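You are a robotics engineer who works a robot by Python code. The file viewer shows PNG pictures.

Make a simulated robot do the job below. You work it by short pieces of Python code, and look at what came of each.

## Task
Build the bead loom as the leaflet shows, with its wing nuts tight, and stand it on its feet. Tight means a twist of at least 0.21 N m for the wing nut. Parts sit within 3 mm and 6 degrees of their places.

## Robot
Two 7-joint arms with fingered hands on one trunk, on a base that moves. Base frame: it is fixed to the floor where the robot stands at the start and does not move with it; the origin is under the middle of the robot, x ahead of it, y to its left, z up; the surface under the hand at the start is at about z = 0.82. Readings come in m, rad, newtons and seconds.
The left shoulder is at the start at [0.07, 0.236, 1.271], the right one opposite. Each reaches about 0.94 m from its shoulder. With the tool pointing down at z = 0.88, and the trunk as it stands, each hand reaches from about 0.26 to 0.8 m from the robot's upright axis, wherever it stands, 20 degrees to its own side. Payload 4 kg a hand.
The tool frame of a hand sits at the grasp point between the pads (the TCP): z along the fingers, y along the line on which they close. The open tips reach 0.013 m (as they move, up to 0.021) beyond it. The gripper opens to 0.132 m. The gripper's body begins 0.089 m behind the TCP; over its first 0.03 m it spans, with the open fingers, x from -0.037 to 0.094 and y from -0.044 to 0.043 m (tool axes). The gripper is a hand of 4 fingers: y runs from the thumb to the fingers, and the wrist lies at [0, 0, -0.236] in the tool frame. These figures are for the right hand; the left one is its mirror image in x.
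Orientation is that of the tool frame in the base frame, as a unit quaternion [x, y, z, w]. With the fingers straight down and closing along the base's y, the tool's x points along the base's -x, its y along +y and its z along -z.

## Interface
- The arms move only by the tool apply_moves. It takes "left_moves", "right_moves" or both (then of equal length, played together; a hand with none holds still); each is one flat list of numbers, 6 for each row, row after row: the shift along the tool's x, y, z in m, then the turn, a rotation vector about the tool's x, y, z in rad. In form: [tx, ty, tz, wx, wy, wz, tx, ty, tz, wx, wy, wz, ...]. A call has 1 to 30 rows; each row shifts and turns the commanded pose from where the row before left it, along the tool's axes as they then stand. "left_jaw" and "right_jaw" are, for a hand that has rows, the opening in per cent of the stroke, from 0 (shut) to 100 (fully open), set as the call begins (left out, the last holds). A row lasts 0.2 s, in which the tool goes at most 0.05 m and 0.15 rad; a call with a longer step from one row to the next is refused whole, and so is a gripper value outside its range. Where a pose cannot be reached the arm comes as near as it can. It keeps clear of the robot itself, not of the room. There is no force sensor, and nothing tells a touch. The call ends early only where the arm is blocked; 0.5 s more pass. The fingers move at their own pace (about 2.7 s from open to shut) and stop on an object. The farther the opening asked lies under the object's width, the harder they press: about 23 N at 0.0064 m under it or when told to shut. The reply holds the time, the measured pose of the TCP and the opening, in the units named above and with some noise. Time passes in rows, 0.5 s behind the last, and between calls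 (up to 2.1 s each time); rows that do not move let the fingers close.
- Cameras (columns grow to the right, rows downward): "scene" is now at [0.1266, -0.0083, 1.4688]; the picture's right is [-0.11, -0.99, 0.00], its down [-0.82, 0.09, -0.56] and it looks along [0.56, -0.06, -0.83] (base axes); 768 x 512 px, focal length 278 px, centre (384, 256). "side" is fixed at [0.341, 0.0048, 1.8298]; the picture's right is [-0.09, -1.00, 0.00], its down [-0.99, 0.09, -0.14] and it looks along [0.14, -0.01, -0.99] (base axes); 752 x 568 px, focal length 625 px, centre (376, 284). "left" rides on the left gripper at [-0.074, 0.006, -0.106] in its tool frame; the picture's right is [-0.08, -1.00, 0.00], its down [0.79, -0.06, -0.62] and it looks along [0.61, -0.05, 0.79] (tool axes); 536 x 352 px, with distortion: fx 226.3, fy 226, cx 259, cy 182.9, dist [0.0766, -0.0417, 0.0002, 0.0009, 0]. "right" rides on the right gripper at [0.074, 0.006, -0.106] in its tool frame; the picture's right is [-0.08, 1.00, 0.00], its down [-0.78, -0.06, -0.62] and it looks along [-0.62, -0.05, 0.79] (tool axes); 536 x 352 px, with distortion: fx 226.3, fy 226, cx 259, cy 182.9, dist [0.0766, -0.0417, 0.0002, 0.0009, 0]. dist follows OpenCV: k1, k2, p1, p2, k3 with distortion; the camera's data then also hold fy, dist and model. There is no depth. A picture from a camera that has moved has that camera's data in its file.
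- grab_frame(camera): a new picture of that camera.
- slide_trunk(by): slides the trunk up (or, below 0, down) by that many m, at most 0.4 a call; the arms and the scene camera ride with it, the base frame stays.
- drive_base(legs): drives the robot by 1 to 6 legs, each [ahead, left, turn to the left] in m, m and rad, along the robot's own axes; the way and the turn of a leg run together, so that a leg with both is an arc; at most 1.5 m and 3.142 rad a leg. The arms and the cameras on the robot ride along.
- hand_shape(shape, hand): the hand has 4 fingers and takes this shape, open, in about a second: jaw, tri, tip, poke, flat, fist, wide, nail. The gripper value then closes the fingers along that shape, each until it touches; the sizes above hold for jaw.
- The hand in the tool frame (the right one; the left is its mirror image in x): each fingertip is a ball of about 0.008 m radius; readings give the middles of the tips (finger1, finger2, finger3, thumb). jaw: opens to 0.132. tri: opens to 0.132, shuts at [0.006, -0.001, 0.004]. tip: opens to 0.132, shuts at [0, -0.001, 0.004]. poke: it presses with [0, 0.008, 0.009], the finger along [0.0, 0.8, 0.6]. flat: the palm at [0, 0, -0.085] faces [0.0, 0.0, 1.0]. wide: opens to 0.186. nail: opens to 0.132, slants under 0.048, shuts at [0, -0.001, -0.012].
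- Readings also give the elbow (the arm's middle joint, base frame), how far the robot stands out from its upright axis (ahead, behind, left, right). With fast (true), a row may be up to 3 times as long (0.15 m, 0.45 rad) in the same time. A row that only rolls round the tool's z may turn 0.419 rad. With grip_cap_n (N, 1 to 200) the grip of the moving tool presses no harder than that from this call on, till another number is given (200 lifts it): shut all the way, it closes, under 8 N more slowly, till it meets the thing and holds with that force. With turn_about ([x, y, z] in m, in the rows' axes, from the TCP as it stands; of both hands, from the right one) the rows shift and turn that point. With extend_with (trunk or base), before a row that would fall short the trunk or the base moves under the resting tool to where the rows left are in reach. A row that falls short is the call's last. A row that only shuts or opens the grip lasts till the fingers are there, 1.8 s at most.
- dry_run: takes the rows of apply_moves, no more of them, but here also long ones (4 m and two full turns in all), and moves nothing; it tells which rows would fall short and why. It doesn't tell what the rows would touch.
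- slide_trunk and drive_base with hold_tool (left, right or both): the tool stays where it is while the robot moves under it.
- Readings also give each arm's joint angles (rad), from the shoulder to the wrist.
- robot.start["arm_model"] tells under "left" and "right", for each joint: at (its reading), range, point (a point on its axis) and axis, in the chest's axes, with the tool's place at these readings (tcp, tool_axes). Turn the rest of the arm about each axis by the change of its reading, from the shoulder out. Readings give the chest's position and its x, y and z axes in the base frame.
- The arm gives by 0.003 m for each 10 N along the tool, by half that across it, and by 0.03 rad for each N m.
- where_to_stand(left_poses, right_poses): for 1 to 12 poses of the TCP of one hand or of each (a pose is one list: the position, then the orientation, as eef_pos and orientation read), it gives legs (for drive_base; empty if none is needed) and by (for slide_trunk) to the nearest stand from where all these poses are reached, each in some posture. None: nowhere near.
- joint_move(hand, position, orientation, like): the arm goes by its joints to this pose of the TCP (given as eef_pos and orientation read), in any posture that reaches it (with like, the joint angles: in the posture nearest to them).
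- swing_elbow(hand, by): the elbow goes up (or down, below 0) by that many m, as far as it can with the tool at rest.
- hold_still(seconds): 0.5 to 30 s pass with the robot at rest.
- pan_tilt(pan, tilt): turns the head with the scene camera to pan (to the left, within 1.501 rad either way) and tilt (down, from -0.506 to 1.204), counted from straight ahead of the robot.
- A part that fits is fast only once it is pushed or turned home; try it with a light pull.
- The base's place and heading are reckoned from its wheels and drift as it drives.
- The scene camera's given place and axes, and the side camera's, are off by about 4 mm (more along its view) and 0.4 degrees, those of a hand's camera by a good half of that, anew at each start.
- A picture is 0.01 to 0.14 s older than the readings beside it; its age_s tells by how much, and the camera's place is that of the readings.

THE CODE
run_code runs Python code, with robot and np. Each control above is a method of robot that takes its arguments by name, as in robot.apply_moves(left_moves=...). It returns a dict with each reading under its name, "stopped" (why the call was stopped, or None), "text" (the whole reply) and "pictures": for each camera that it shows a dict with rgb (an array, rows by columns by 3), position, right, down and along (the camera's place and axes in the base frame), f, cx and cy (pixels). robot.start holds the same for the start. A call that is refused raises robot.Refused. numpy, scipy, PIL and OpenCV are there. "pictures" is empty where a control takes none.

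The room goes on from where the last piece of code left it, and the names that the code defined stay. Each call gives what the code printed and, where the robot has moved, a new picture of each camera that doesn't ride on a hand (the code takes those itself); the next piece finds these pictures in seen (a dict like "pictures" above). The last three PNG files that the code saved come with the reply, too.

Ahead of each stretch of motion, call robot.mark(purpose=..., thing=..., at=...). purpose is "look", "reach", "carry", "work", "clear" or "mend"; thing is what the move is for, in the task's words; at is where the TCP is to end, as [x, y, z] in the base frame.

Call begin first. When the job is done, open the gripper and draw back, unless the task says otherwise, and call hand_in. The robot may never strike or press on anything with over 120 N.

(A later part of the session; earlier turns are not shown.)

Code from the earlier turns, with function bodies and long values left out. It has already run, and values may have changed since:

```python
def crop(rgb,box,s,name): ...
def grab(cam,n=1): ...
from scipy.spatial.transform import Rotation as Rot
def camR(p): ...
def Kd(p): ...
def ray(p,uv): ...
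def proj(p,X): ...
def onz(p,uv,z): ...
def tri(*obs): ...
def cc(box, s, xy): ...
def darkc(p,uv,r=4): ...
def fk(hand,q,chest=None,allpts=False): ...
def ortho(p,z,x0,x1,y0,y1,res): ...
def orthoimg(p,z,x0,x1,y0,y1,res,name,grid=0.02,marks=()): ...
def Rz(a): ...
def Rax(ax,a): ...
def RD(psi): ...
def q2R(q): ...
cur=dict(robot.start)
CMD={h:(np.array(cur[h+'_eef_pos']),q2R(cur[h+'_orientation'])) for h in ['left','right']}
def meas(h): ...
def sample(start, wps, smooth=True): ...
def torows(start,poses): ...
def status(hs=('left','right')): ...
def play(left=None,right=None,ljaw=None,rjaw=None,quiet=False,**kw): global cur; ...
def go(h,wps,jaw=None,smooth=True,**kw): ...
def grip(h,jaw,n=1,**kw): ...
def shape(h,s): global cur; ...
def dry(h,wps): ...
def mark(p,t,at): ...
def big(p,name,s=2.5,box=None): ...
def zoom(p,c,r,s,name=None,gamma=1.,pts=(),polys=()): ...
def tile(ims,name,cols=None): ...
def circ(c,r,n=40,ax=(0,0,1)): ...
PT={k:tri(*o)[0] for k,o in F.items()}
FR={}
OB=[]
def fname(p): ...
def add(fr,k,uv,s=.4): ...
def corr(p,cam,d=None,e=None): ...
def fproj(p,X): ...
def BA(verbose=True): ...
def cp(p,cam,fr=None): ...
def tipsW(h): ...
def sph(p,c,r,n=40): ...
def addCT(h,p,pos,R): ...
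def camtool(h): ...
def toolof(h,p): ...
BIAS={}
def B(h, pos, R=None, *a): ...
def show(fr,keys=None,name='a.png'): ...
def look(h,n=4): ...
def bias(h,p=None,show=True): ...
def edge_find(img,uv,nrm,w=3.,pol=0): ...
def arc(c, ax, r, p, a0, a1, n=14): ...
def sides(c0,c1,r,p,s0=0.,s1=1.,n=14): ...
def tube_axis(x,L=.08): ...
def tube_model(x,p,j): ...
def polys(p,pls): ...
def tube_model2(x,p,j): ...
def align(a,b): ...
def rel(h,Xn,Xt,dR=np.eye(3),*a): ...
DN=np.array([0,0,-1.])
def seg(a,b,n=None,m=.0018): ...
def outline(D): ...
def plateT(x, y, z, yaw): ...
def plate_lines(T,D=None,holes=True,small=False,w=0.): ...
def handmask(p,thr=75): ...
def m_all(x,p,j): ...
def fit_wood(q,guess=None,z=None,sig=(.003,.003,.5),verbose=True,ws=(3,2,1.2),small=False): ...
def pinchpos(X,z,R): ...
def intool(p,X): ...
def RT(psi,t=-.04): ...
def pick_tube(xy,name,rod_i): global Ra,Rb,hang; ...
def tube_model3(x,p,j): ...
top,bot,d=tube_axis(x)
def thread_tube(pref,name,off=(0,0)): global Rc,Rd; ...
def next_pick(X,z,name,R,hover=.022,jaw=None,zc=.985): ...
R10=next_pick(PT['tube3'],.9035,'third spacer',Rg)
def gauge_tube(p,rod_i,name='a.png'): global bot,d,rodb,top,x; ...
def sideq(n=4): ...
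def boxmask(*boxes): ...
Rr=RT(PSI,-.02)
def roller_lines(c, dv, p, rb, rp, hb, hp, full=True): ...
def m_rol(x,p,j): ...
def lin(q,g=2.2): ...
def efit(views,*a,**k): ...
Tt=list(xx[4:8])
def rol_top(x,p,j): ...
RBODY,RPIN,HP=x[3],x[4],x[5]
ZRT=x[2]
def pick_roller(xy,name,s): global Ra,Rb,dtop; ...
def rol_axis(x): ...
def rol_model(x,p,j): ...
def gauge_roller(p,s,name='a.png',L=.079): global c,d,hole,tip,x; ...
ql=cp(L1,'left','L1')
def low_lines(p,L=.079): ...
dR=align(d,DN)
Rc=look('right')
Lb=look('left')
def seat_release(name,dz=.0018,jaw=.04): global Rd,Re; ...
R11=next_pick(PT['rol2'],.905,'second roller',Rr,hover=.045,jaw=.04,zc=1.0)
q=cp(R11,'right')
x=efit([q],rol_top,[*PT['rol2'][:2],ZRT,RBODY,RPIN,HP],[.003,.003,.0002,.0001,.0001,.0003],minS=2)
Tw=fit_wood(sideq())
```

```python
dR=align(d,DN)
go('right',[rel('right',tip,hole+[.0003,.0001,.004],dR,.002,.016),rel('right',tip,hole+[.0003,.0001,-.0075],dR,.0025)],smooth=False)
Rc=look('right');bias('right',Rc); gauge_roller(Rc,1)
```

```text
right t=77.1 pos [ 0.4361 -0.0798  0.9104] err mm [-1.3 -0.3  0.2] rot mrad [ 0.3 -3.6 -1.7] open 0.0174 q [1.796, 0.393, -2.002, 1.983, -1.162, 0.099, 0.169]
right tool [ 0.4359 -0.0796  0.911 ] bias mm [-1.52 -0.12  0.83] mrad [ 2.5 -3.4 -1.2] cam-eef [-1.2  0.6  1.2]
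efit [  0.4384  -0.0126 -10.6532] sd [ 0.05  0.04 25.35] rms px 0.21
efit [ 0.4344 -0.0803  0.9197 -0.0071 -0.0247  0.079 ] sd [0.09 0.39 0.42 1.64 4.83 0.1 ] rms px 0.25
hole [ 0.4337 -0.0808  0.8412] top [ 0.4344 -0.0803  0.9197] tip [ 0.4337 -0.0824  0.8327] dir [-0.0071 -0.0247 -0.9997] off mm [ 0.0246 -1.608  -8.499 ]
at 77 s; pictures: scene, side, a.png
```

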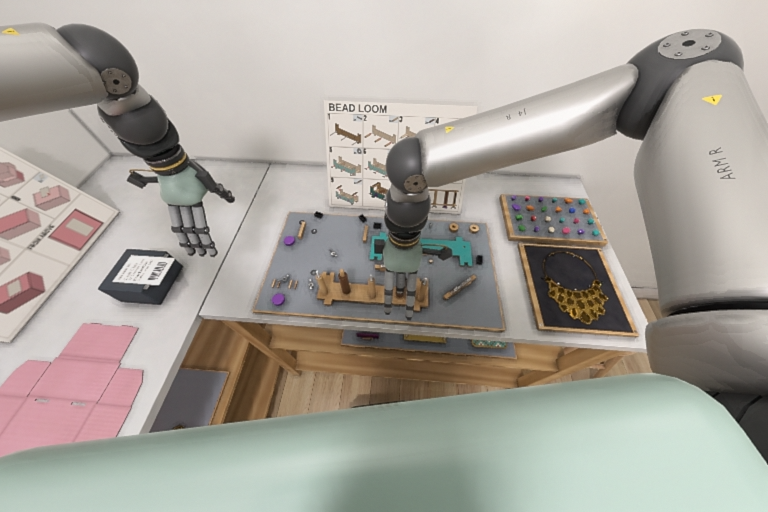

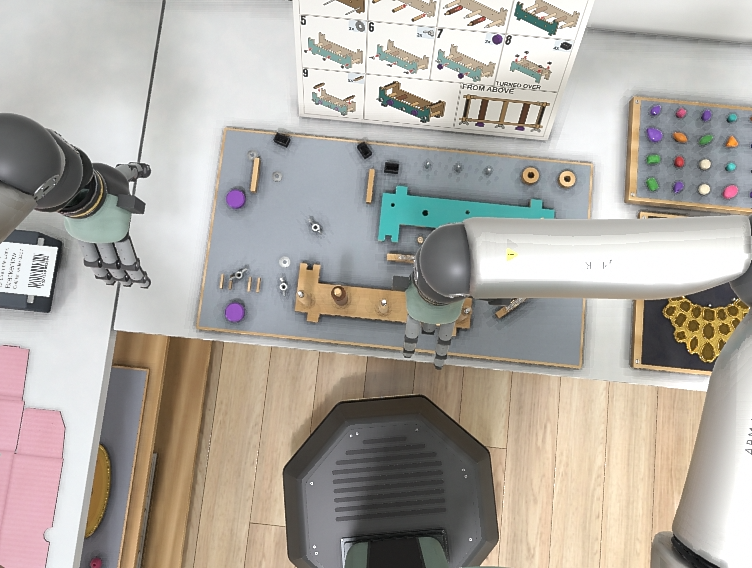

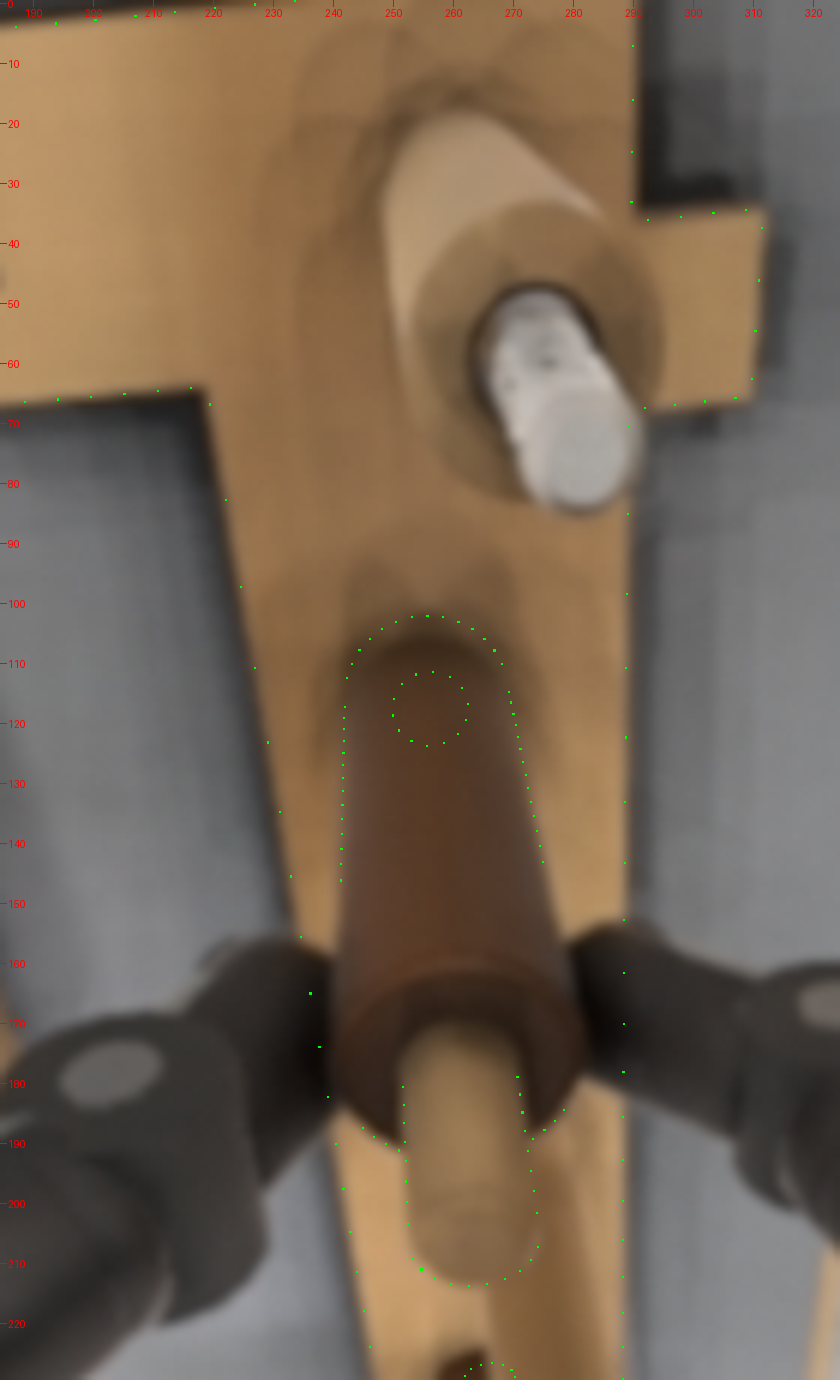

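```python
seat_release('second roller',dz=.0012)
o,R=plateT(*Tt); PSI_T=Tt[3]+90-360; Rt_=RD(PSI_T); print(PSI_T,Rt_[:,1],R[:,1])
gc=o+R@[0,.006,0]; tg=np.r_[gc[:2],.8455]+Rt_[:,1]*.001
mark('reach','teal side',tg)
p=CMD['right'][0]+BIAS['right'][0]
go('right',[B('right',np.r_[p[:2],.975],None,.025),B('right',[p[0]+.05,p[1]-.03,.995],RD(40),.04)])
shape('right','jaw')
go('right',[B('right',np.r_[tg[:2],.97],RD(-75),.04,.145),B('right',tg+[0,0,.07],Rt_,.03),B('right',tg+[0,0,.035],Rt_,.018)],jaw=.066)
R12=look('right');bias('right',R12); print(cur['right_fingertips'])
q=cp(R12,'right'); q['mask']=handmask(q,60)
Ta=fit_wood(q,Tt,small=True); print(Ta,Tt)
zoom(R12,(268,176),(268,176),3,'a.png',polys=polys(q,plate_lines(plateT(*Ta),small=True)))
```

```text
right t=77.4 pos [ 0.4357 -0.0794  0.9097] err mm [-1.7  0.1  0.7] rot mrad [ 0.3 -3.6 -1.7] open 0.0174 q [1.794, 0.394, -2.004, 1.981, -1.161, 0.098, 0.169]
right tool [ 0.4366 -0.0794  0.9098] bias mm [-0.84  0.09  0.79] mrad [ 1.8 -3.6 -1.8] cam-eef [1.9 0.1 0.1]
right t=79.1 pos [ 0.4363 -0.0787  0.9089] err mm [-1.1  0.8 -0.1] rot mrad [ 0.3 -3.6 -1.7] open 0.0403 q [1.792, 0.391, -2.004, 1.979, -1.161, 0.096, 0.169]
right tool [ 0.4365 -0.0792  0.9094] bias mm [-0.86  0.29  0.44] mrad [ 0.7 -3.3 -0.4] cam-eef [ 0.5 -0.8  0.5]
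-100.63281327170114 [ 0.9828 -0.1845  0.    ] [-0.9828  0.1845  0.    ]
right t=81.6 pos [ 0.4849 -0.1083  0.9957] err mm [-2.5  1.2  1.1] rot mrad [-1.5 -2.3  1.4] open 0.0403 q [1.974, 0.457, -1.972, 1.929, -1.244, 0.255, 0.745]
[[0.0222, 0.0746, 0.0051], [0.0002, 0.0706, 0.0062], [-0.0229, 0.0748, 0.0053], [0.0002, -0.0726, 0.0052]] 0.1314 None
right t=87.0 pos [ 0.5786 -0.1628  0.8798] err mm [-0.7 -1.8 -0.3] rot mrad [-0.9 -0.1 -1.6] open 0.0662 q [1.698, 0.442, -2.023, 1.491, -1.182, 0.143, 2.808]
right tool [ 0.5789 -0.1618  0.8801] bias mm [-0.43 -0.86  0.07] mrad [-1.1  0.7 -0.4] cam-eef [1.1 0.6 0.1]
[[0.0229, 0.0404, 0.0056], [-0.0001, 0.0408, 0.0047], [-0.0231, 0.0411, 0.0054], [0.0001, -0.0433, 0.0044]]
efit [  0.5838  -0.165  169.207 ] sd [ 0.04  0.08 33.16] rms px 0.33
[np.float64(0.5837692262816964), np.float64(-0.1649646985952645), np.float64(0.8437693475710668), np.float64(169.20703728194607)] [np.float64(0.5833857217235356), np.float64(-0.1616053219603897), np.float64(0.8437693475710668), np.float64(169.3671867282989)]
at 87 s; pictures: scene, side, a.png
```

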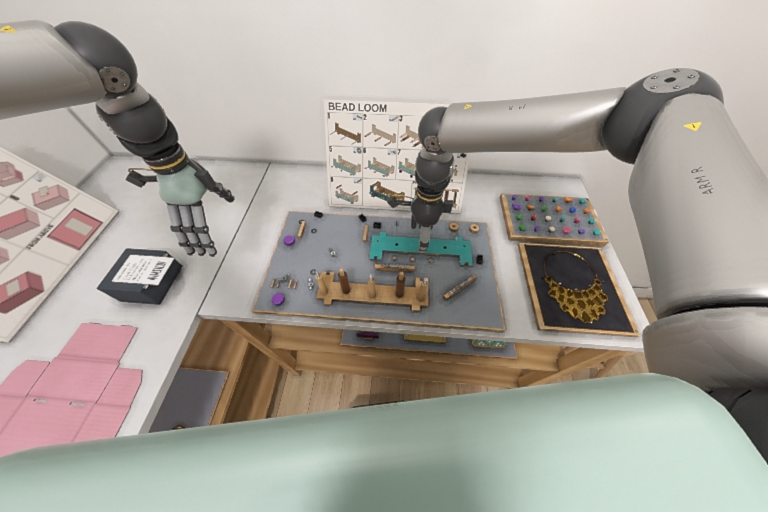

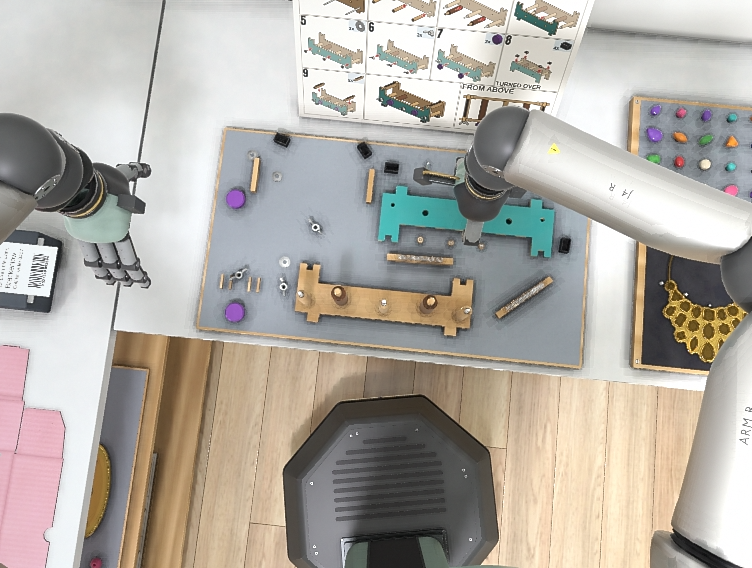

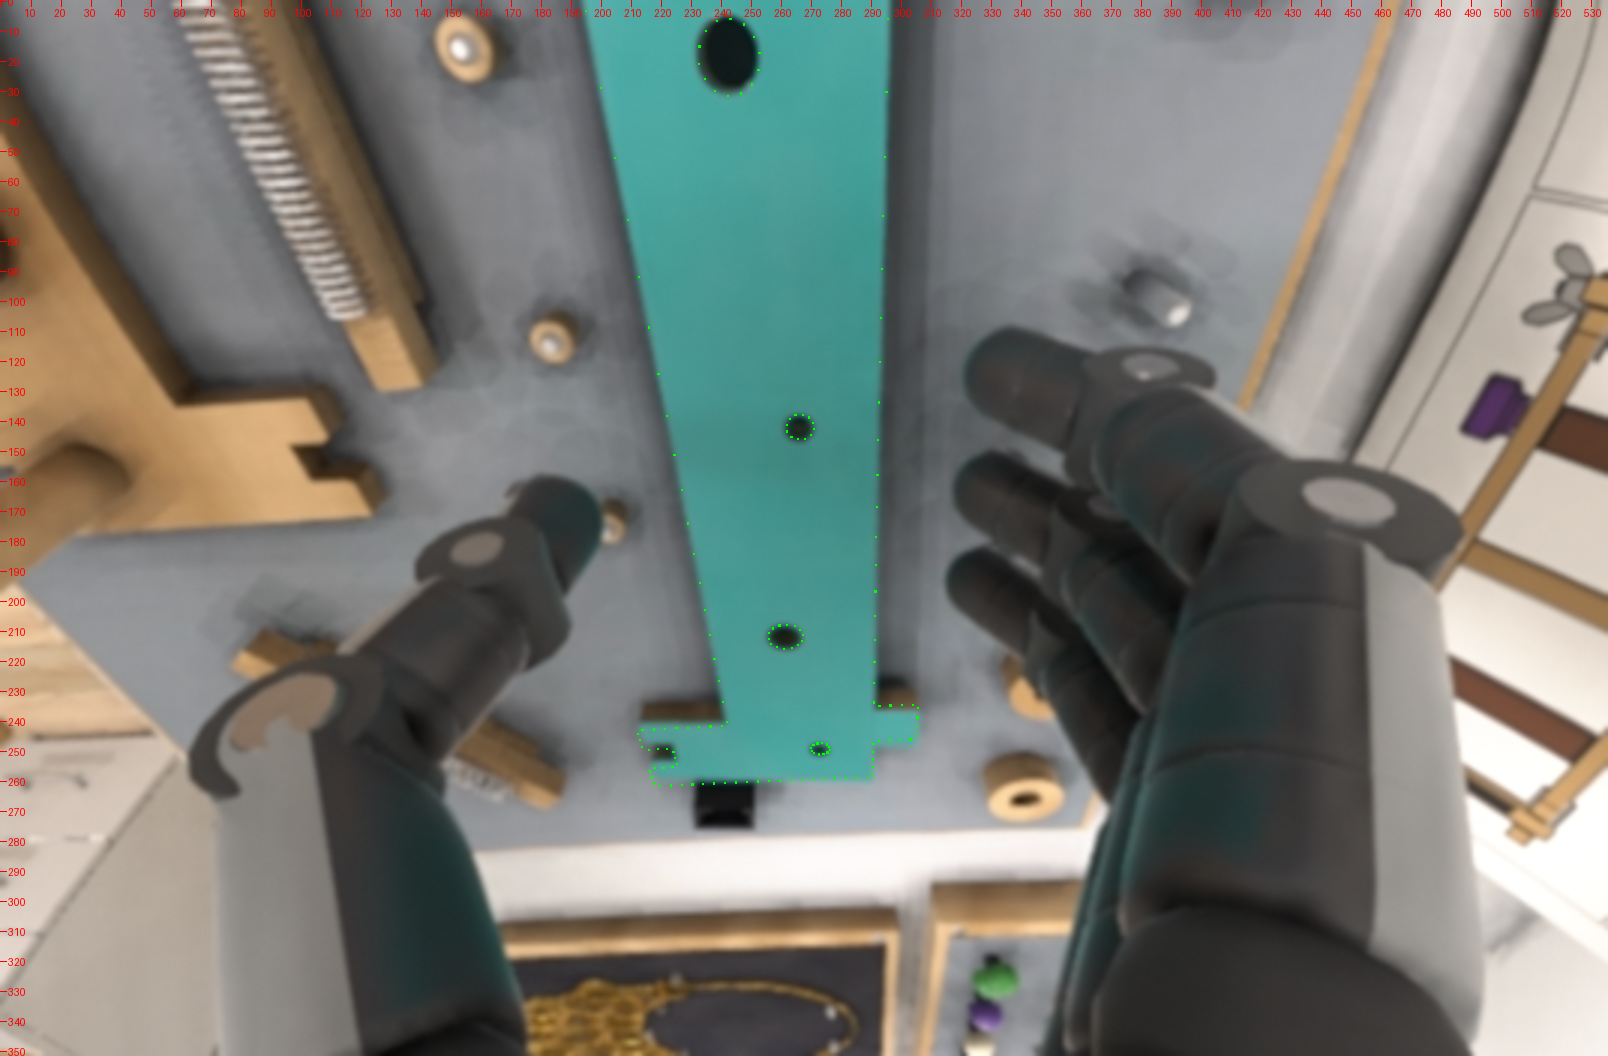

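```python
def holec(q,X,r,n=(0,0,1)):
    y=efit([q],lambda x,p,j:[circ([x[0],x[1],X[2]],x[2],24)],[X[0],X[1],r],[.004,.004,.0003],ws=(4,2,1.2),verbose=False)
    return fproj(q,[y[0],y[1],X[2]])[0]
def addframe(name,cam,p,keys,off=(0,0,0)):
    FR[name]=(cam,p); q=cp(p,cam)
    for k in keys:
        r=.0052 if k in('t2','t4','wh1','wh2') else .0032
        uv=holec(q,PT[k]+off,r); add(name,k,uv,.2); print(name,k,uv,uv-fproj(q,PT[k])[0])
addframe('R12','right',R12,['t2','t3','t4','t5'],(0,-.003,0))
addframe('R11','right',R11,['t4','t5'])
addframe('R10','right',R10,['t4','t3','t1'])
FSIG=np.array([.0006]*3+[.0015]*3)
BA(['t1','t2','t3','t4','t5','wh1','wh2','rodM','wash1'])
q=cp(R12,'right'); q['mask']=handmask(q,60)
xt=efit([q],lambda x,p,j:plate_lines(plateT(*x),small=True),Ta,[.003,.003,.003,.5],ws=(3,2,1.2))
```

```text
R12 t2 [241.9428  18.0373] [2.5813 7.134 ]
R12 t3 [265.8219 142.3038] [1.6525 4.2691]
R12 t4 [261.0415 212.09  ] [1.3669 2.6238]
R12 t5 [272.6432 249.5475] [1.0625 2.14  ]
R11 t4 [335.1177 171.5133] [ 0.0574 -4.2919]
R11 t5 [334.2312 132.4118] [-0.2763 -0.8225]
R10 t4 [365.8641  46.8177] [ 1.461  -2.5932]
R10 t3 [339.7229 136.4357] [ 1.1152 -1.1409]
R10 t1 [325.4181 226.586 ] [ 0.4946 -0.7134]
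cost 55.64186835643209 n 325 153
side [-0.9 -0.6 -5.6  0.1 -1.  -3.7] +- [2.2 2.2 2.1 2.3 2.2 1.5]
scene [ 1.9 -0.2 -7.2  1.9 -1.8 -0.8] +- [2.  2.1 2.  2.9 2.8 2.2]
left [ 0.1  0.2 -0.2  1.5 -0.5 -0.1] +- [0.8 1.1 1.4 1.7 1.8 1.6]
right [ 0.7 -1.5  1.6 -1.2 -0.1  1.1] +- [0.5 1.  1.3 1.6 1.6 1.6]
rodM [ 0.4383 -0.0116  0.9406] [0.5 0.5 1.6]
t1 [ 0.6061 -0.0428  0.8438] [0.4 0.4 1.6]
t2 [ 0.5881 -0.0946  0.8435] [0.3 0.4 1.6]
t3 [ 0.5831 -0.1631  0.8439] [0.4 0.4 1.6]
t4 [ 0.5622 -0.2288  0.8432] [0.4 0.5 1.6]
t5 [ 0.5603 -0.2823  0.8442] [0.4 0.5 1.6]
wash1 [0.5288 0.14   0.8322] [0.5 0.6 1.9]
wh1 [0.4591 0.0537 0.8402] [0.4 0.5 1.6]
wh2 [ 0.434  -0.0796  0.8404] [0.4 0.4 1.6]
S0 rms 0.15 [0. 0. 0. 0. 0. 0.] []
C0 rms 0.26 [ 0.1 -0.  -0.1  0.2 -0.2 -0.1] []
R0 rms 0.22 [-0.3 -0.  -0.2  0.2 -0.9  0.3] []
L0 rms 0.24 [ 0.  -0.5 -0.4  1.2 -0.3  0. ] []
R1 rms 0.14 [-0.2  0.2  0.3 -0.3 -0.9 -0.5] []
L1 rms 0.23 [-0.   0.5  0.4 -0.7  0.1 -0. ] []
R2 rms 0.16 [ 0.3 -0.8 -0.1  1.3  0.5  0.4] []
R5 rms 0.26 [ 0.6  0.2  0.3 -0.7  1.4 -0.2] []
R12 rms 0.06 [-0.1 -0.7  0.2  0.9 -0.1 -0.1] []
R11 rms 0.96 [ 0.3  0.7 -0.5 -1.3  0.3  0.9] [('t4', array([-0.1,  1.9]))]
R10 rms 0.04 [-0.5  0.2  0.1 -0.5 -0.3 -0.5] []
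efit [  0.5834  -0.1636   0.8446 169.1521] sd [ 0.04  0.09  0.12 31.41] rms px 0.32
at 87 s; pictures: none, as the robot has not moved
```

```python
OB[:]=[o for o in OB if not(o[0]=='R11' and o[1]=='t4')]
BA(['t1','t3','t5','wh1','wh2','rodM','wash1','rol1'])
q=cp(R12,'right'); q['mask']=handmask(q,60)
xt=efit([q],lambda x,p,j:plate_lines(plateT(*x),small=True),xt,[.003,.003,.003,.5],ws=(3,2,1.2))
Tt=list(xt); o,R=plateT(*Tt); Rt_=RD(Tt[3]+90-360)
gc=o+R@[0,.006,0]; tg=np.r_[gc[:2],Tt[2]+.0013]+Rt_[:,1]*.001; print(tg)
go('right',[B('right',tg+[0,0,.01],Rt_,.012),B('right',tg,Rt_,.005)],jaw=.06)
R13=look('right');bias('right',R13)
grip('right',0,grip_cap_n=20)
R14=look('right');bias('right',R14); print(cur['right_fingertips'])
tile([zoom(R13,(262,160),(100,70),4),zoom(R14,(262,160),(100,70),4)],'a.png')
```

```text
cost 31.411992061747704 n 323 153
side [-1.3 -0.6 -5.8  0.1 -0.5 -3.9] +- [2.2 2.2 2.1 2.3 2.2 1.5]
scene [ 1.6 -0.4 -7.6  1.9 -1.3 -0.8] +- [2.  2.1 2.  2.9 2.8 2.2]
left [ 0.   0.2 -0.2  1.3 -0.1 -0.1] +- [0.8 1.1 1.4 1.7 1.8 1.6]
right [ 0.8 -1.5  1.8 -1.  -0.2  0.6] +- [0.5 1.  1.3 1.6 1.6 1.6]
rodM [ 0.4383 -0.0117  0.9407] [0.5 0.5 1.6]
rol1 [ 0.6372 -0.2732  0.9424] [1.2 0.8 2.2]
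t1 [ 0.6061 -0.0429  0.844 ] [0.4 0.4 1.6]
t3 [ 0.5832 -0.163   0.8442] [0.4 0.4 1.6]
t5 [ 0.5603 -0.283   0.844 ] [0.4 0.5 1.6]
wash1 [0.5288 0.1399 0.8323] [0.5 0.6 1.9]
wh1 [0.4592 0.0536 0.8403] [0.4 0.5 1.6]
wh2 [ 0.4341 -0.0797  0.8405] [0.4 0.4 1.6]
S0 rms 0.14 [0. 0. 0. 0. 0. 0.] []
C0 rms 0.26 [ 0.1 -0.  -0.1  0.2 -0.1 -0.1] []
R0 rms 0.20 [-0.4  0.2 -0.4 -0.2 -1.   0.4] []
L0 rms 0.24 [ 0.1 -0.5 -0.4  1.3 -0.2 -0. ] []
R1 rms 0.15 [-0.2  0.2  0.2 -0.4 -0.8 -0.4] []
L1 rms 0.22 [-0.1  0.5  0.4 -0.9  0.2 -0. ] []
R2 rms 0.16 [ 0.2 -0.7 -0.3  1.2  0.5  0.5] []
R5 rms 0.25 [ 0.5  0.2  0.2 -0.7  1.2 -0.2] []
R12 rms 0.04 [-0.  -0.6 -0.   0.5 -0.1 -0. ] []
R11 rms 0.03 [ 0.4  0.  -0.1 -0.   0.6  0.1] []
R10 rms 0.05 [-0.3  0.4  0.5 -0.7 -0.4 -0.2] []
efit [  0.5835  -0.1636   0.8444 169.1619] sd [ 0.04  0.09  0.11 31.79] rms px 0.32
[ 0.5786 -0.1627  0.8457]
right t=88.6 pos [ 0.5773 -0.1616  0.8448] err mm [-1.7  0.2 -0.8] rot mrad [-3.4  0.6  2. ] open 0.0597 q [1.632, 0.428, -2.035, 1.449, -1.14, 0.105, 2.787]
right tool [ 0.5784 -0.1615  0.8455] bias mm [-0.64  0.31 -0.13] mrad [-2.3  1.   3.2] cam-eef [2.4 0.4 1.1]
right t=90.3 pos [ 0.5775 -0.1625  0.847 ] err mm [-1.5 -0.7  1.4] rot mrad [-1.6  4.7  3.6] open 0.0422 q [1.634, 0.428, -2.035, 1.447, -1.143, 0.11, 2.786]
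right tool [ 0.5786 -0.1619  0.8466] bias mm [-0.39 -0.12  0.98] mrad [-1.3  5.2  4.1] cam-eef [ 2.6  0.9 -0.2]
[[0.0229, 0.029, 0.0046], [0.0, 0.0295, 0.0049], [-0.0235, 0.0294, 0.0057], [0.0001, -0.0309, 0.0027]]
at 90 s; pictures: scene, side, a.png
```

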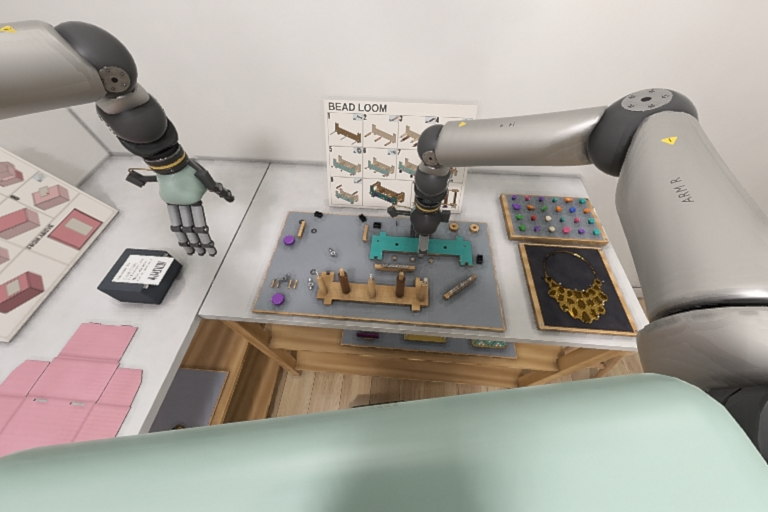

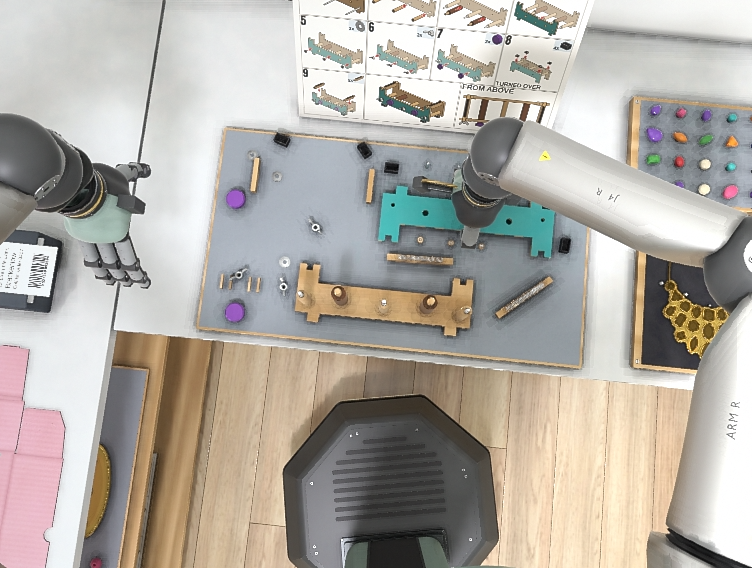

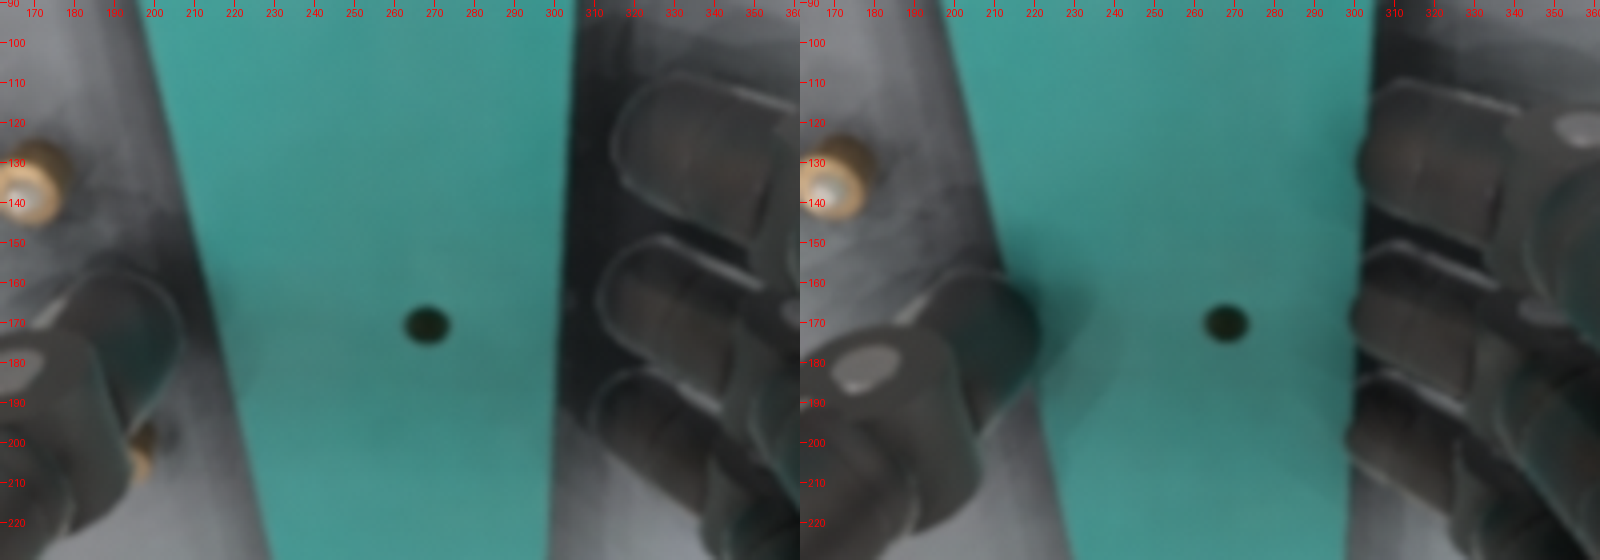

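```python
def plate6(x): # x: pos(3), yaw deg, tilt about u, tilt about v (rad)
    o,R=plateT(*x[:4]); return o,R@Rot.from_rotvec([x[4],x[5],0]).as_matrix()
def fit_teal(views,x0,sig=(.003,.003,.003,2,.1,.1),ws=(4,2.5,1.5,1.2)):
    for q in views: q['mask']=handmask(q,70)
    return efit(views,lambda x,p,j:plate_lines(plate6(x),small=True),x0,sig,ws=ws)
q=cp(R14,'right'); x14=fit_teal([q],Tt+[0,0])
def hold(p,T): t,R=p['tool']; return R.T@(T[0]-t),R.T@T[1]
print(hold(R14,plate6(x14)))
o,R=plateT(*Tw); mark('carry','teal side',o+R@[0,.006,.09])
p,Rc_=CMD['right']; go('right',[(p+[0,0,.02],None,.006)])
R15=look('right');bias('right',R15); print(cur['right_fingertips'])
q=cp(R15,'right'); x15=fit_teal([q],x14+[0,0,.019,0,0,0]); print(hold(R15,plate6(x15)))
zoom(R15,(268,176),(168,176),3,'a.png',polys=polys(q,plate_lines(plate6(x15),small=True)))
```

```text
efit [  0.5837  -0.1636   0.8452 169.144   -0.068   -0.0012] sd [ 0.03  0.08  0.06 25.58  1.6   0.68] rms px 0.10
(array([-0.0007,  0.0053,  0.0014]), array([[ 1.    ,  0.0047, -0.0025],
       [ 0.0045, -0.9974, -0.0726],
       [-0.0029,  0.0726, -0.9974]]))
right t=91.6 pos [ 0.5787 -0.1614  0.8657] err mm [-0.3  0.4  0.1] rot mrad [-3.1  3.4  4.8] open 0.0319 q [1.663, 0.44, -2.016, 1.473, -1.175, 0.119, 2.794]
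right tool [ 0.5794 -0.1617  0.8663] bias mm [0.44 0.08 0.71] mrad [-1.8  2.2  4.7] cam-eef [ 2.6 -0.7  1.5]
[[0.0232, 0.0229, 0.0051], [-0.0002, 0.0225, 0.0042], [-0.0232, 0.0238, 0.0054], [-0.0001, -0.0217, 0.0013]]
efit [  0.5841  -0.1638   0.8645 168.7539  -0.0965  -0.0091] sd [ 0.06  0.18  0.12 52.08  2.74  1.5 ] rms px 0.27
(array([-0.0012,  0.005 ,  0.0018]), array([[ 0.9999,  0.0126, -0.0095],
       [ 0.0116, -0.9951, -0.0981],
       [-0.0107,  0.098 , -0.9951]]))
at 92 s; pictures: scene, side, a.png
```

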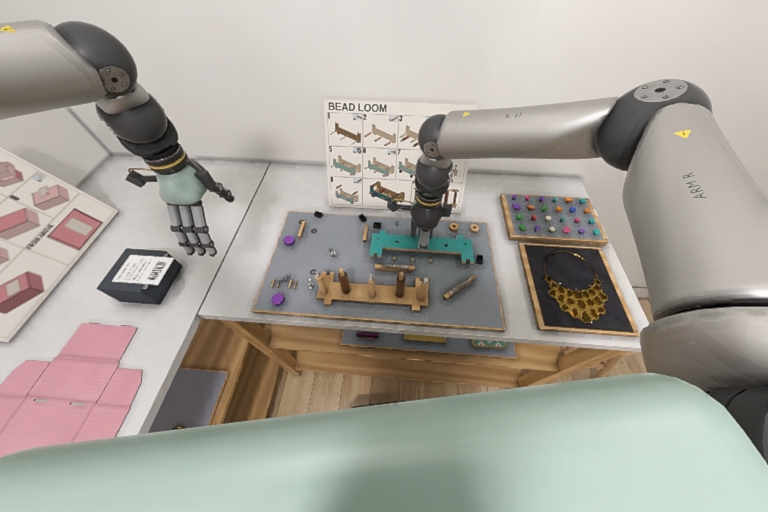

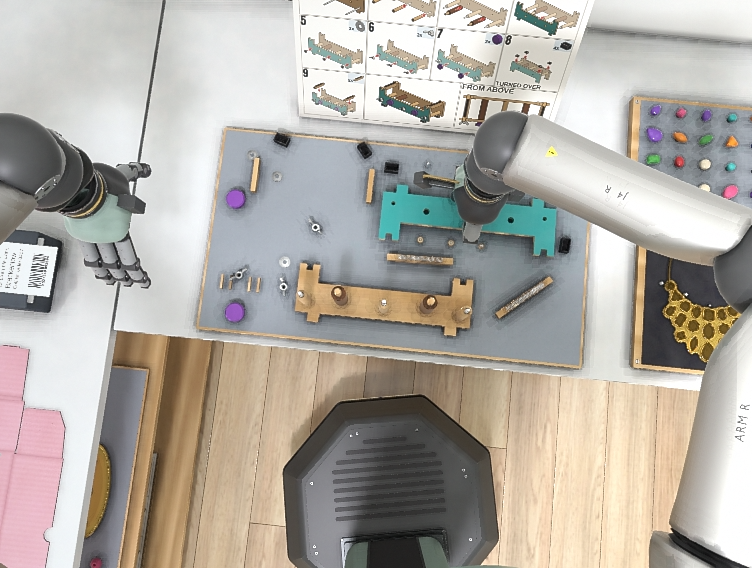

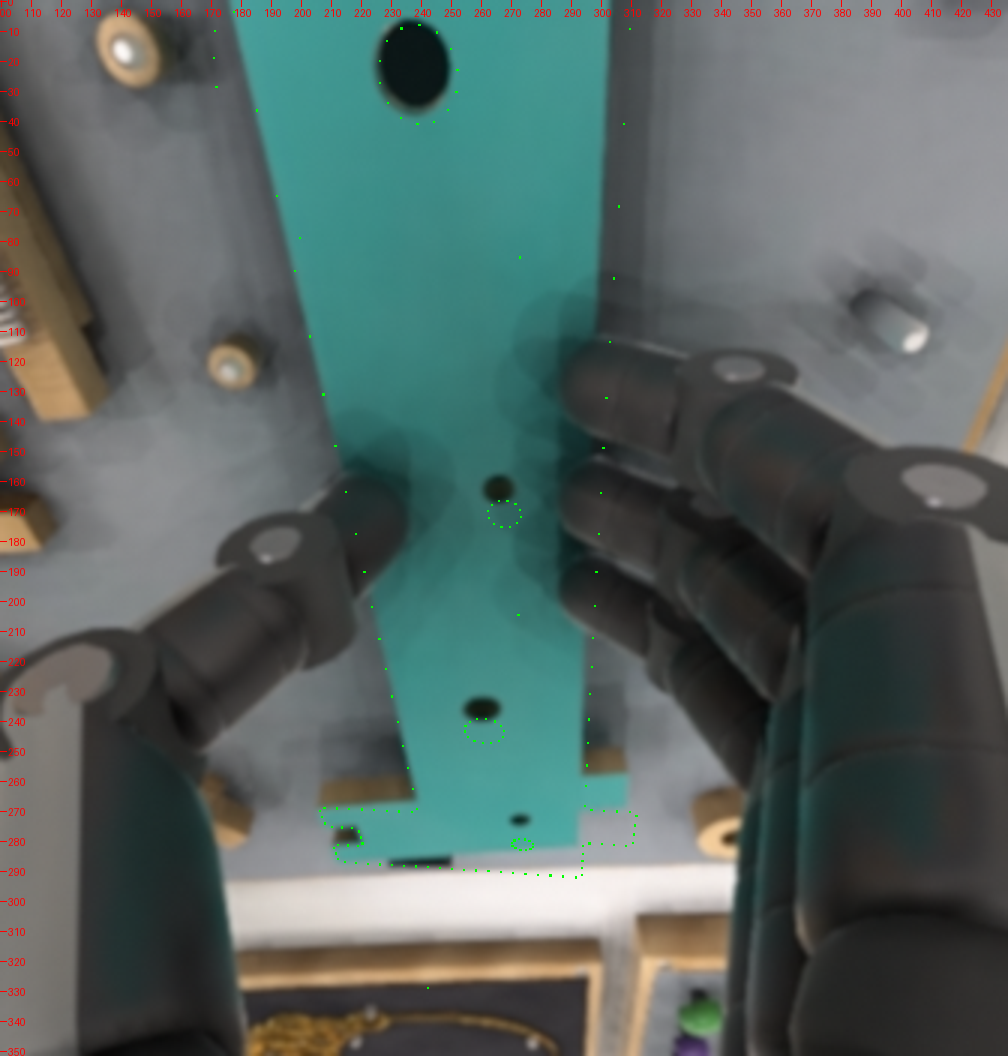

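```python
R16=look('right')
q=cp(R16,'right')
best=None
for dz in (0,.004,.008,.012):
    x0=np.r_[Tt,0,0]+[0,0,dz,0,0,0]; xx=fit_teal([q],x0)
qs=sideq(); qs['mask']=boxmask((440,100,760,205),(455,100,500,250)); print(fit_wood(qs,Tt,small=True))
zoom(R16,(268,176),(168,176),3,'a.png',polys=polys(q,plate_lines(plate6(xx),small=True)))
zoom(qs,(466,218),(100,45),8,'b.png',polys=polys(qs,plate_lines(plateT(*Tt),small=True)))
```

```text
efit [  0.5848  -0.164    0.8457 169.2358   0.0144  -0.0157] sd [ 0.08  0.8   1.2  76.87  3.37  5.95] rms px 0.09
efit [  0.5849  -0.1565   0.8562 169.1874   0.0572  -0.03  ] sd [ 0.06  0.2   0.14 44.84  3.79  1.92] rms px 0.21
efit [  0.583   -0.164    0.8552 169.2322   0.0294   0.0042] sd [ 0.05  0.1   0.09 36.79  1.7   0.87] rms px 0.21
efit [  0.5832  -0.1638   0.8555 169.1619   0.0321   0.002 ] sd [ 0.05  0.08  0.06 34.02  1.65  0.73] rms px 0.17
efit [  0.5853  -0.1648 169.0924] sd [ 0.09  0.13 47.7 ] rms px 0.60
[np.float64(0.5852527520648035), np.float64(-0.16481889466248562), np.float64(0.844377366558091), np.float64(169.0924265821011)]
at 92 s; pictures: a.png, b.png
```

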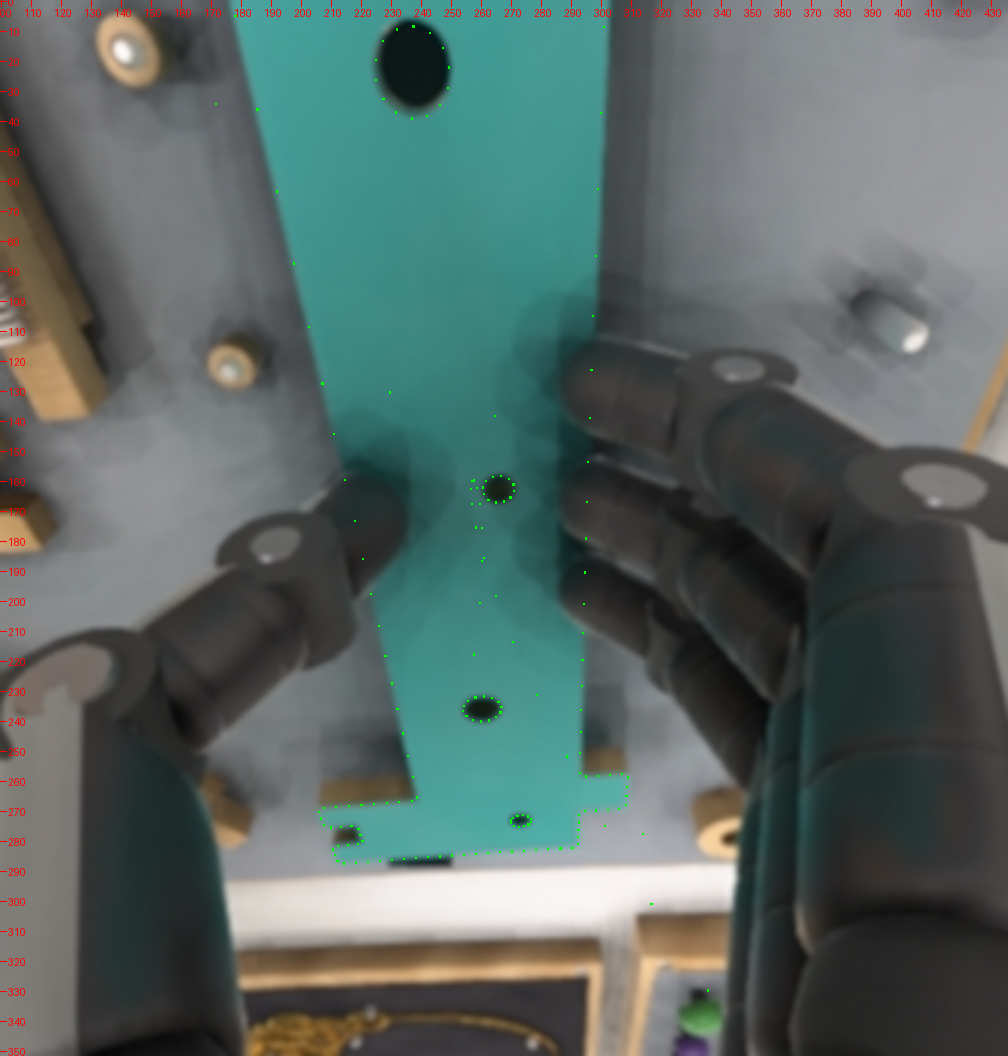

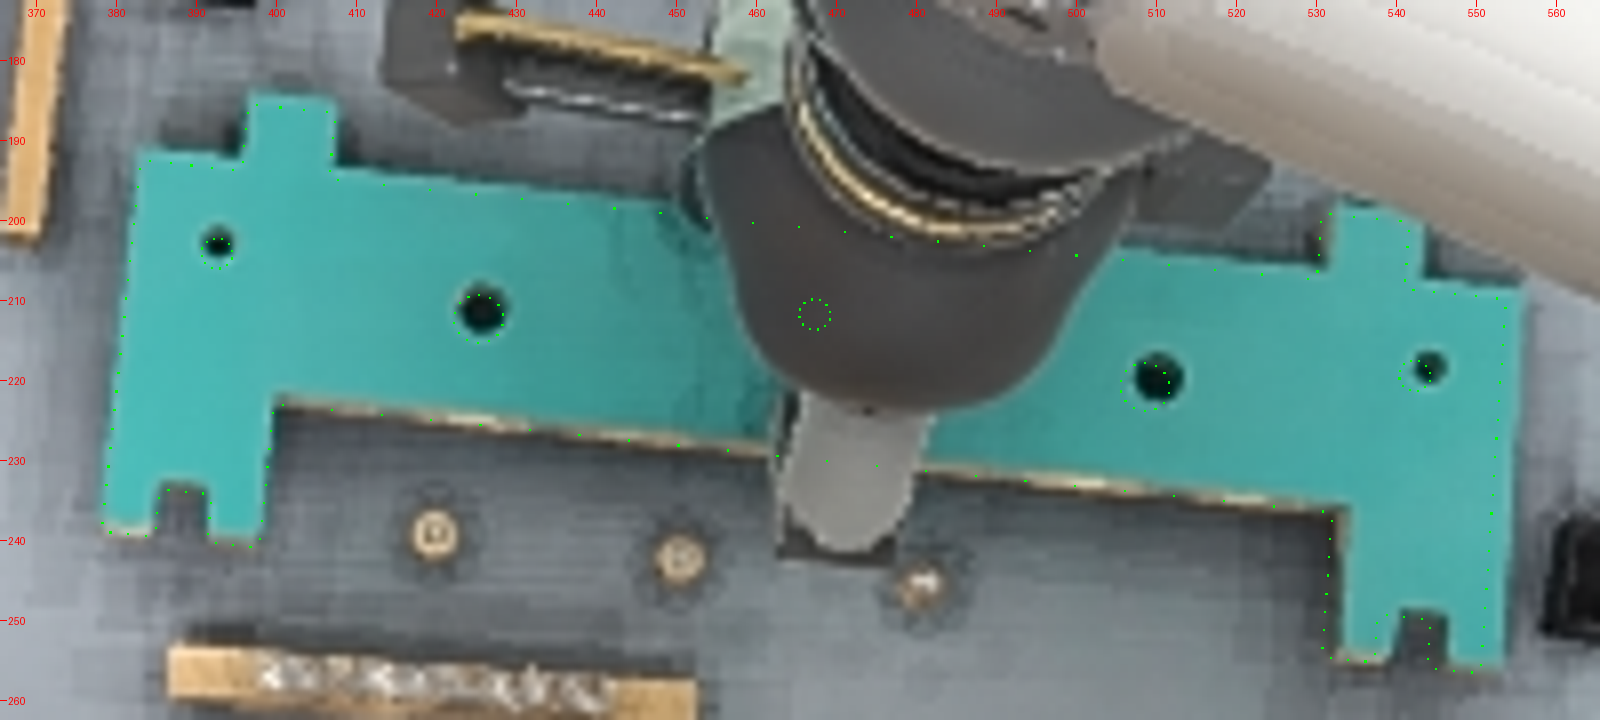

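```python
mark('mend','teal side',np.r_[gc[:2],.8435])
p,Rc_=CMD['right']; go('right',[(p-[0,0,.0108],None,.004)])
grip('right',.06)
R17=look('right');bias('right',R17); print(cur['right_fingertips'])
q=cp(R17,'right'); x17=fit_teal([q],np.r_[Tt,0,0])
zoom(R17,(268,176),(168,176),3,'a.png',polys=polys(q,plate_lines(plate6(x17),small=True)))
```

```text
right t=92.6 pos [ 0.5781 -0.1614  0.8566] err mm [-0.9  0.4  1.8] rot mrad [-3.1  3.4  4.8] open 0.0319 q [1.644, 0.435, -2.019, 1.459, -1.162, 0.108, 2.787]
right t=93.6 pos [ 0.5786 -0.1622  0.8546] err mm [-0.4 -0.4 -0.2] rot mrad [-3.1  3.4  4.8] open 0.0607 q [1.642, 0.436, -2.019, 1.457, -1.161, 0.108, 2.786]
right tool [ 0.5793 -0.1622  0.8548] bias mm [ 0.34 -0.42 -0.04] mrad [-1.7  2.3  3.6] cam-eef [ 2.2 -0.5  0.2]
[[0.0231, 0.0379, 0.0058], [-0.0002, 0.039, 0.0063], [-0.0233, 0.0377, 0.0052], [0.0, -0.0413, 0.0032]]
efit [  0.5819  -0.1636   0.8446 167.6086  -0.0378  -0.0012] sd [ 0.12  0.19  0.11 58.13  1.84  1.61] rms px 0.19
at 94 s; pictures: scene, side, a.png
```

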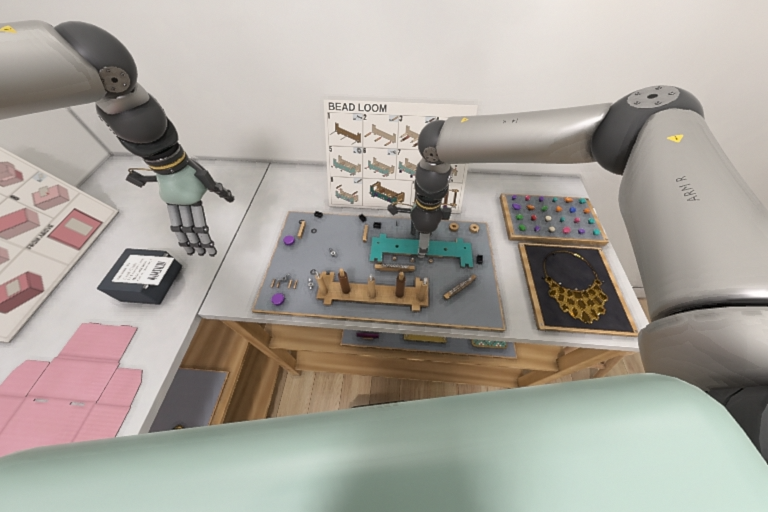

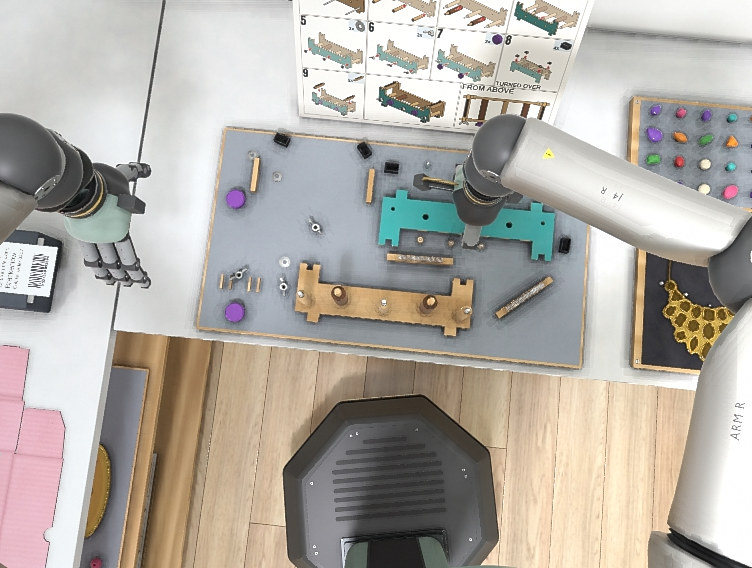

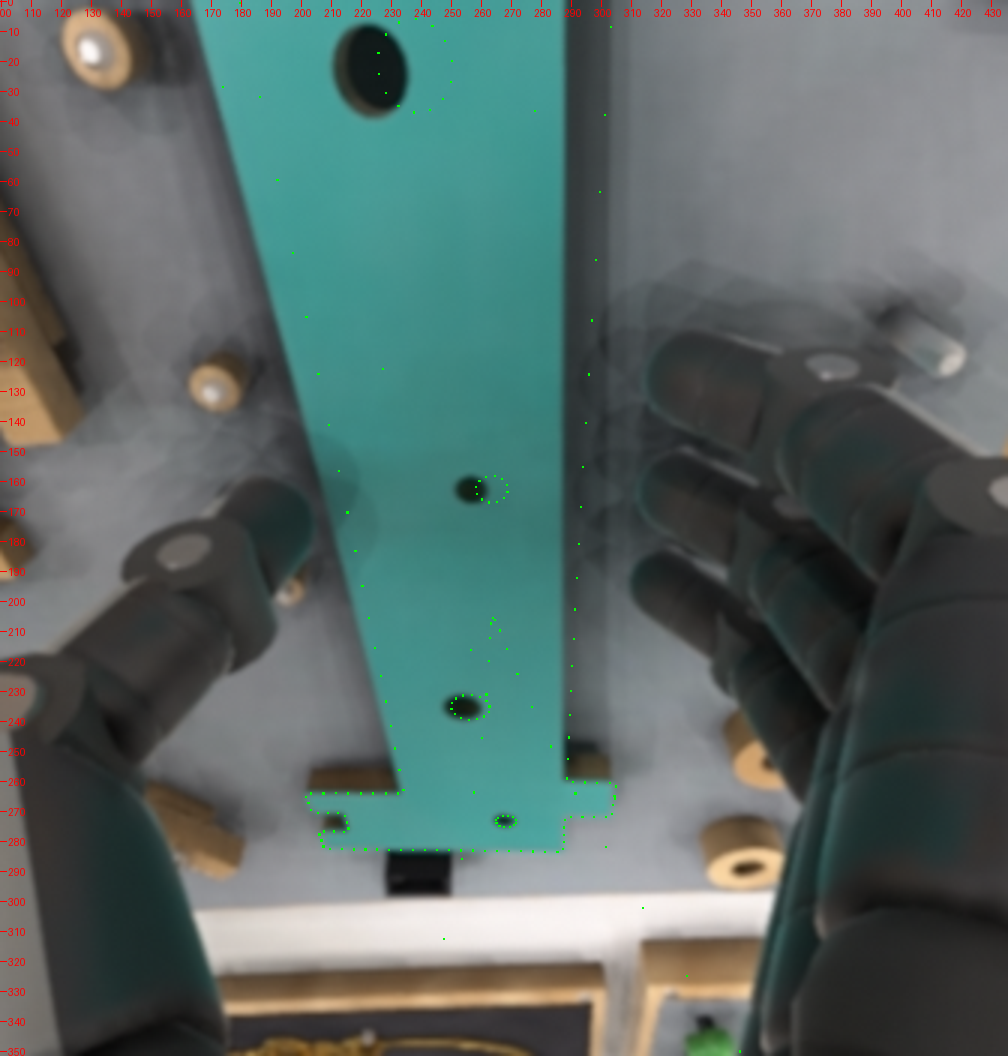

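```python
qs=sideq(); 
x17=fit_teal([q],np.r_[Tt[0]-.005,Tt[1]+.001,Tt[2],Tt[3],-.06,0]); x17=fit_teal([q],x17)
qs['mask']=boxmask((440,100,760,205),(455,100,500,250)); print(fit_wood(qs,list(x17[:4]),small=True))
o,R=plate6(x17); print('corner z',[round((o+R@[0,v,0])[2],4) for v in (-.032,-.018,.03,.06)])
zoom(R17,(268,176),(168,176),3,'a.png',polys=polys(q,plate_lines(plate6(x17),small=True)))
qc=cp(grab('scene',6),'scene'); zoom(qc,(420,250),(62,28),12,'b.png',polys=polys(qc,plate_lines(plate6(x17),small=True)))
```

```text
efit [  0.578   -0.1627   0.8447 169.2863  -0.0531  -0.0019] sd [ 0.03  0.07  0.05 24.83  1.22  0.67] rms px 0.12
efit [  0.578   -0.1627   0.8447 169.2825  -0.0526  -0.002 ] sd [ 0.03  0.07  0.05 24.79  1.23  0.69] rms px 0.11
efit [  0.577   -0.1626 169.4026] sd [ 0.09  0.07 46.86] rms px 0.28
[np.float64(0.5769792921310216), np.float64(-0.16264927040410496), np.float64(0.844716900133254), np.float64(169.4025620577979)]
corner z [np.float64(0.8464), np.float64(0.8457), np.float64(0.8431), np.float64(0.8416)]
at 94 s; pictures: a.png, b.png
```

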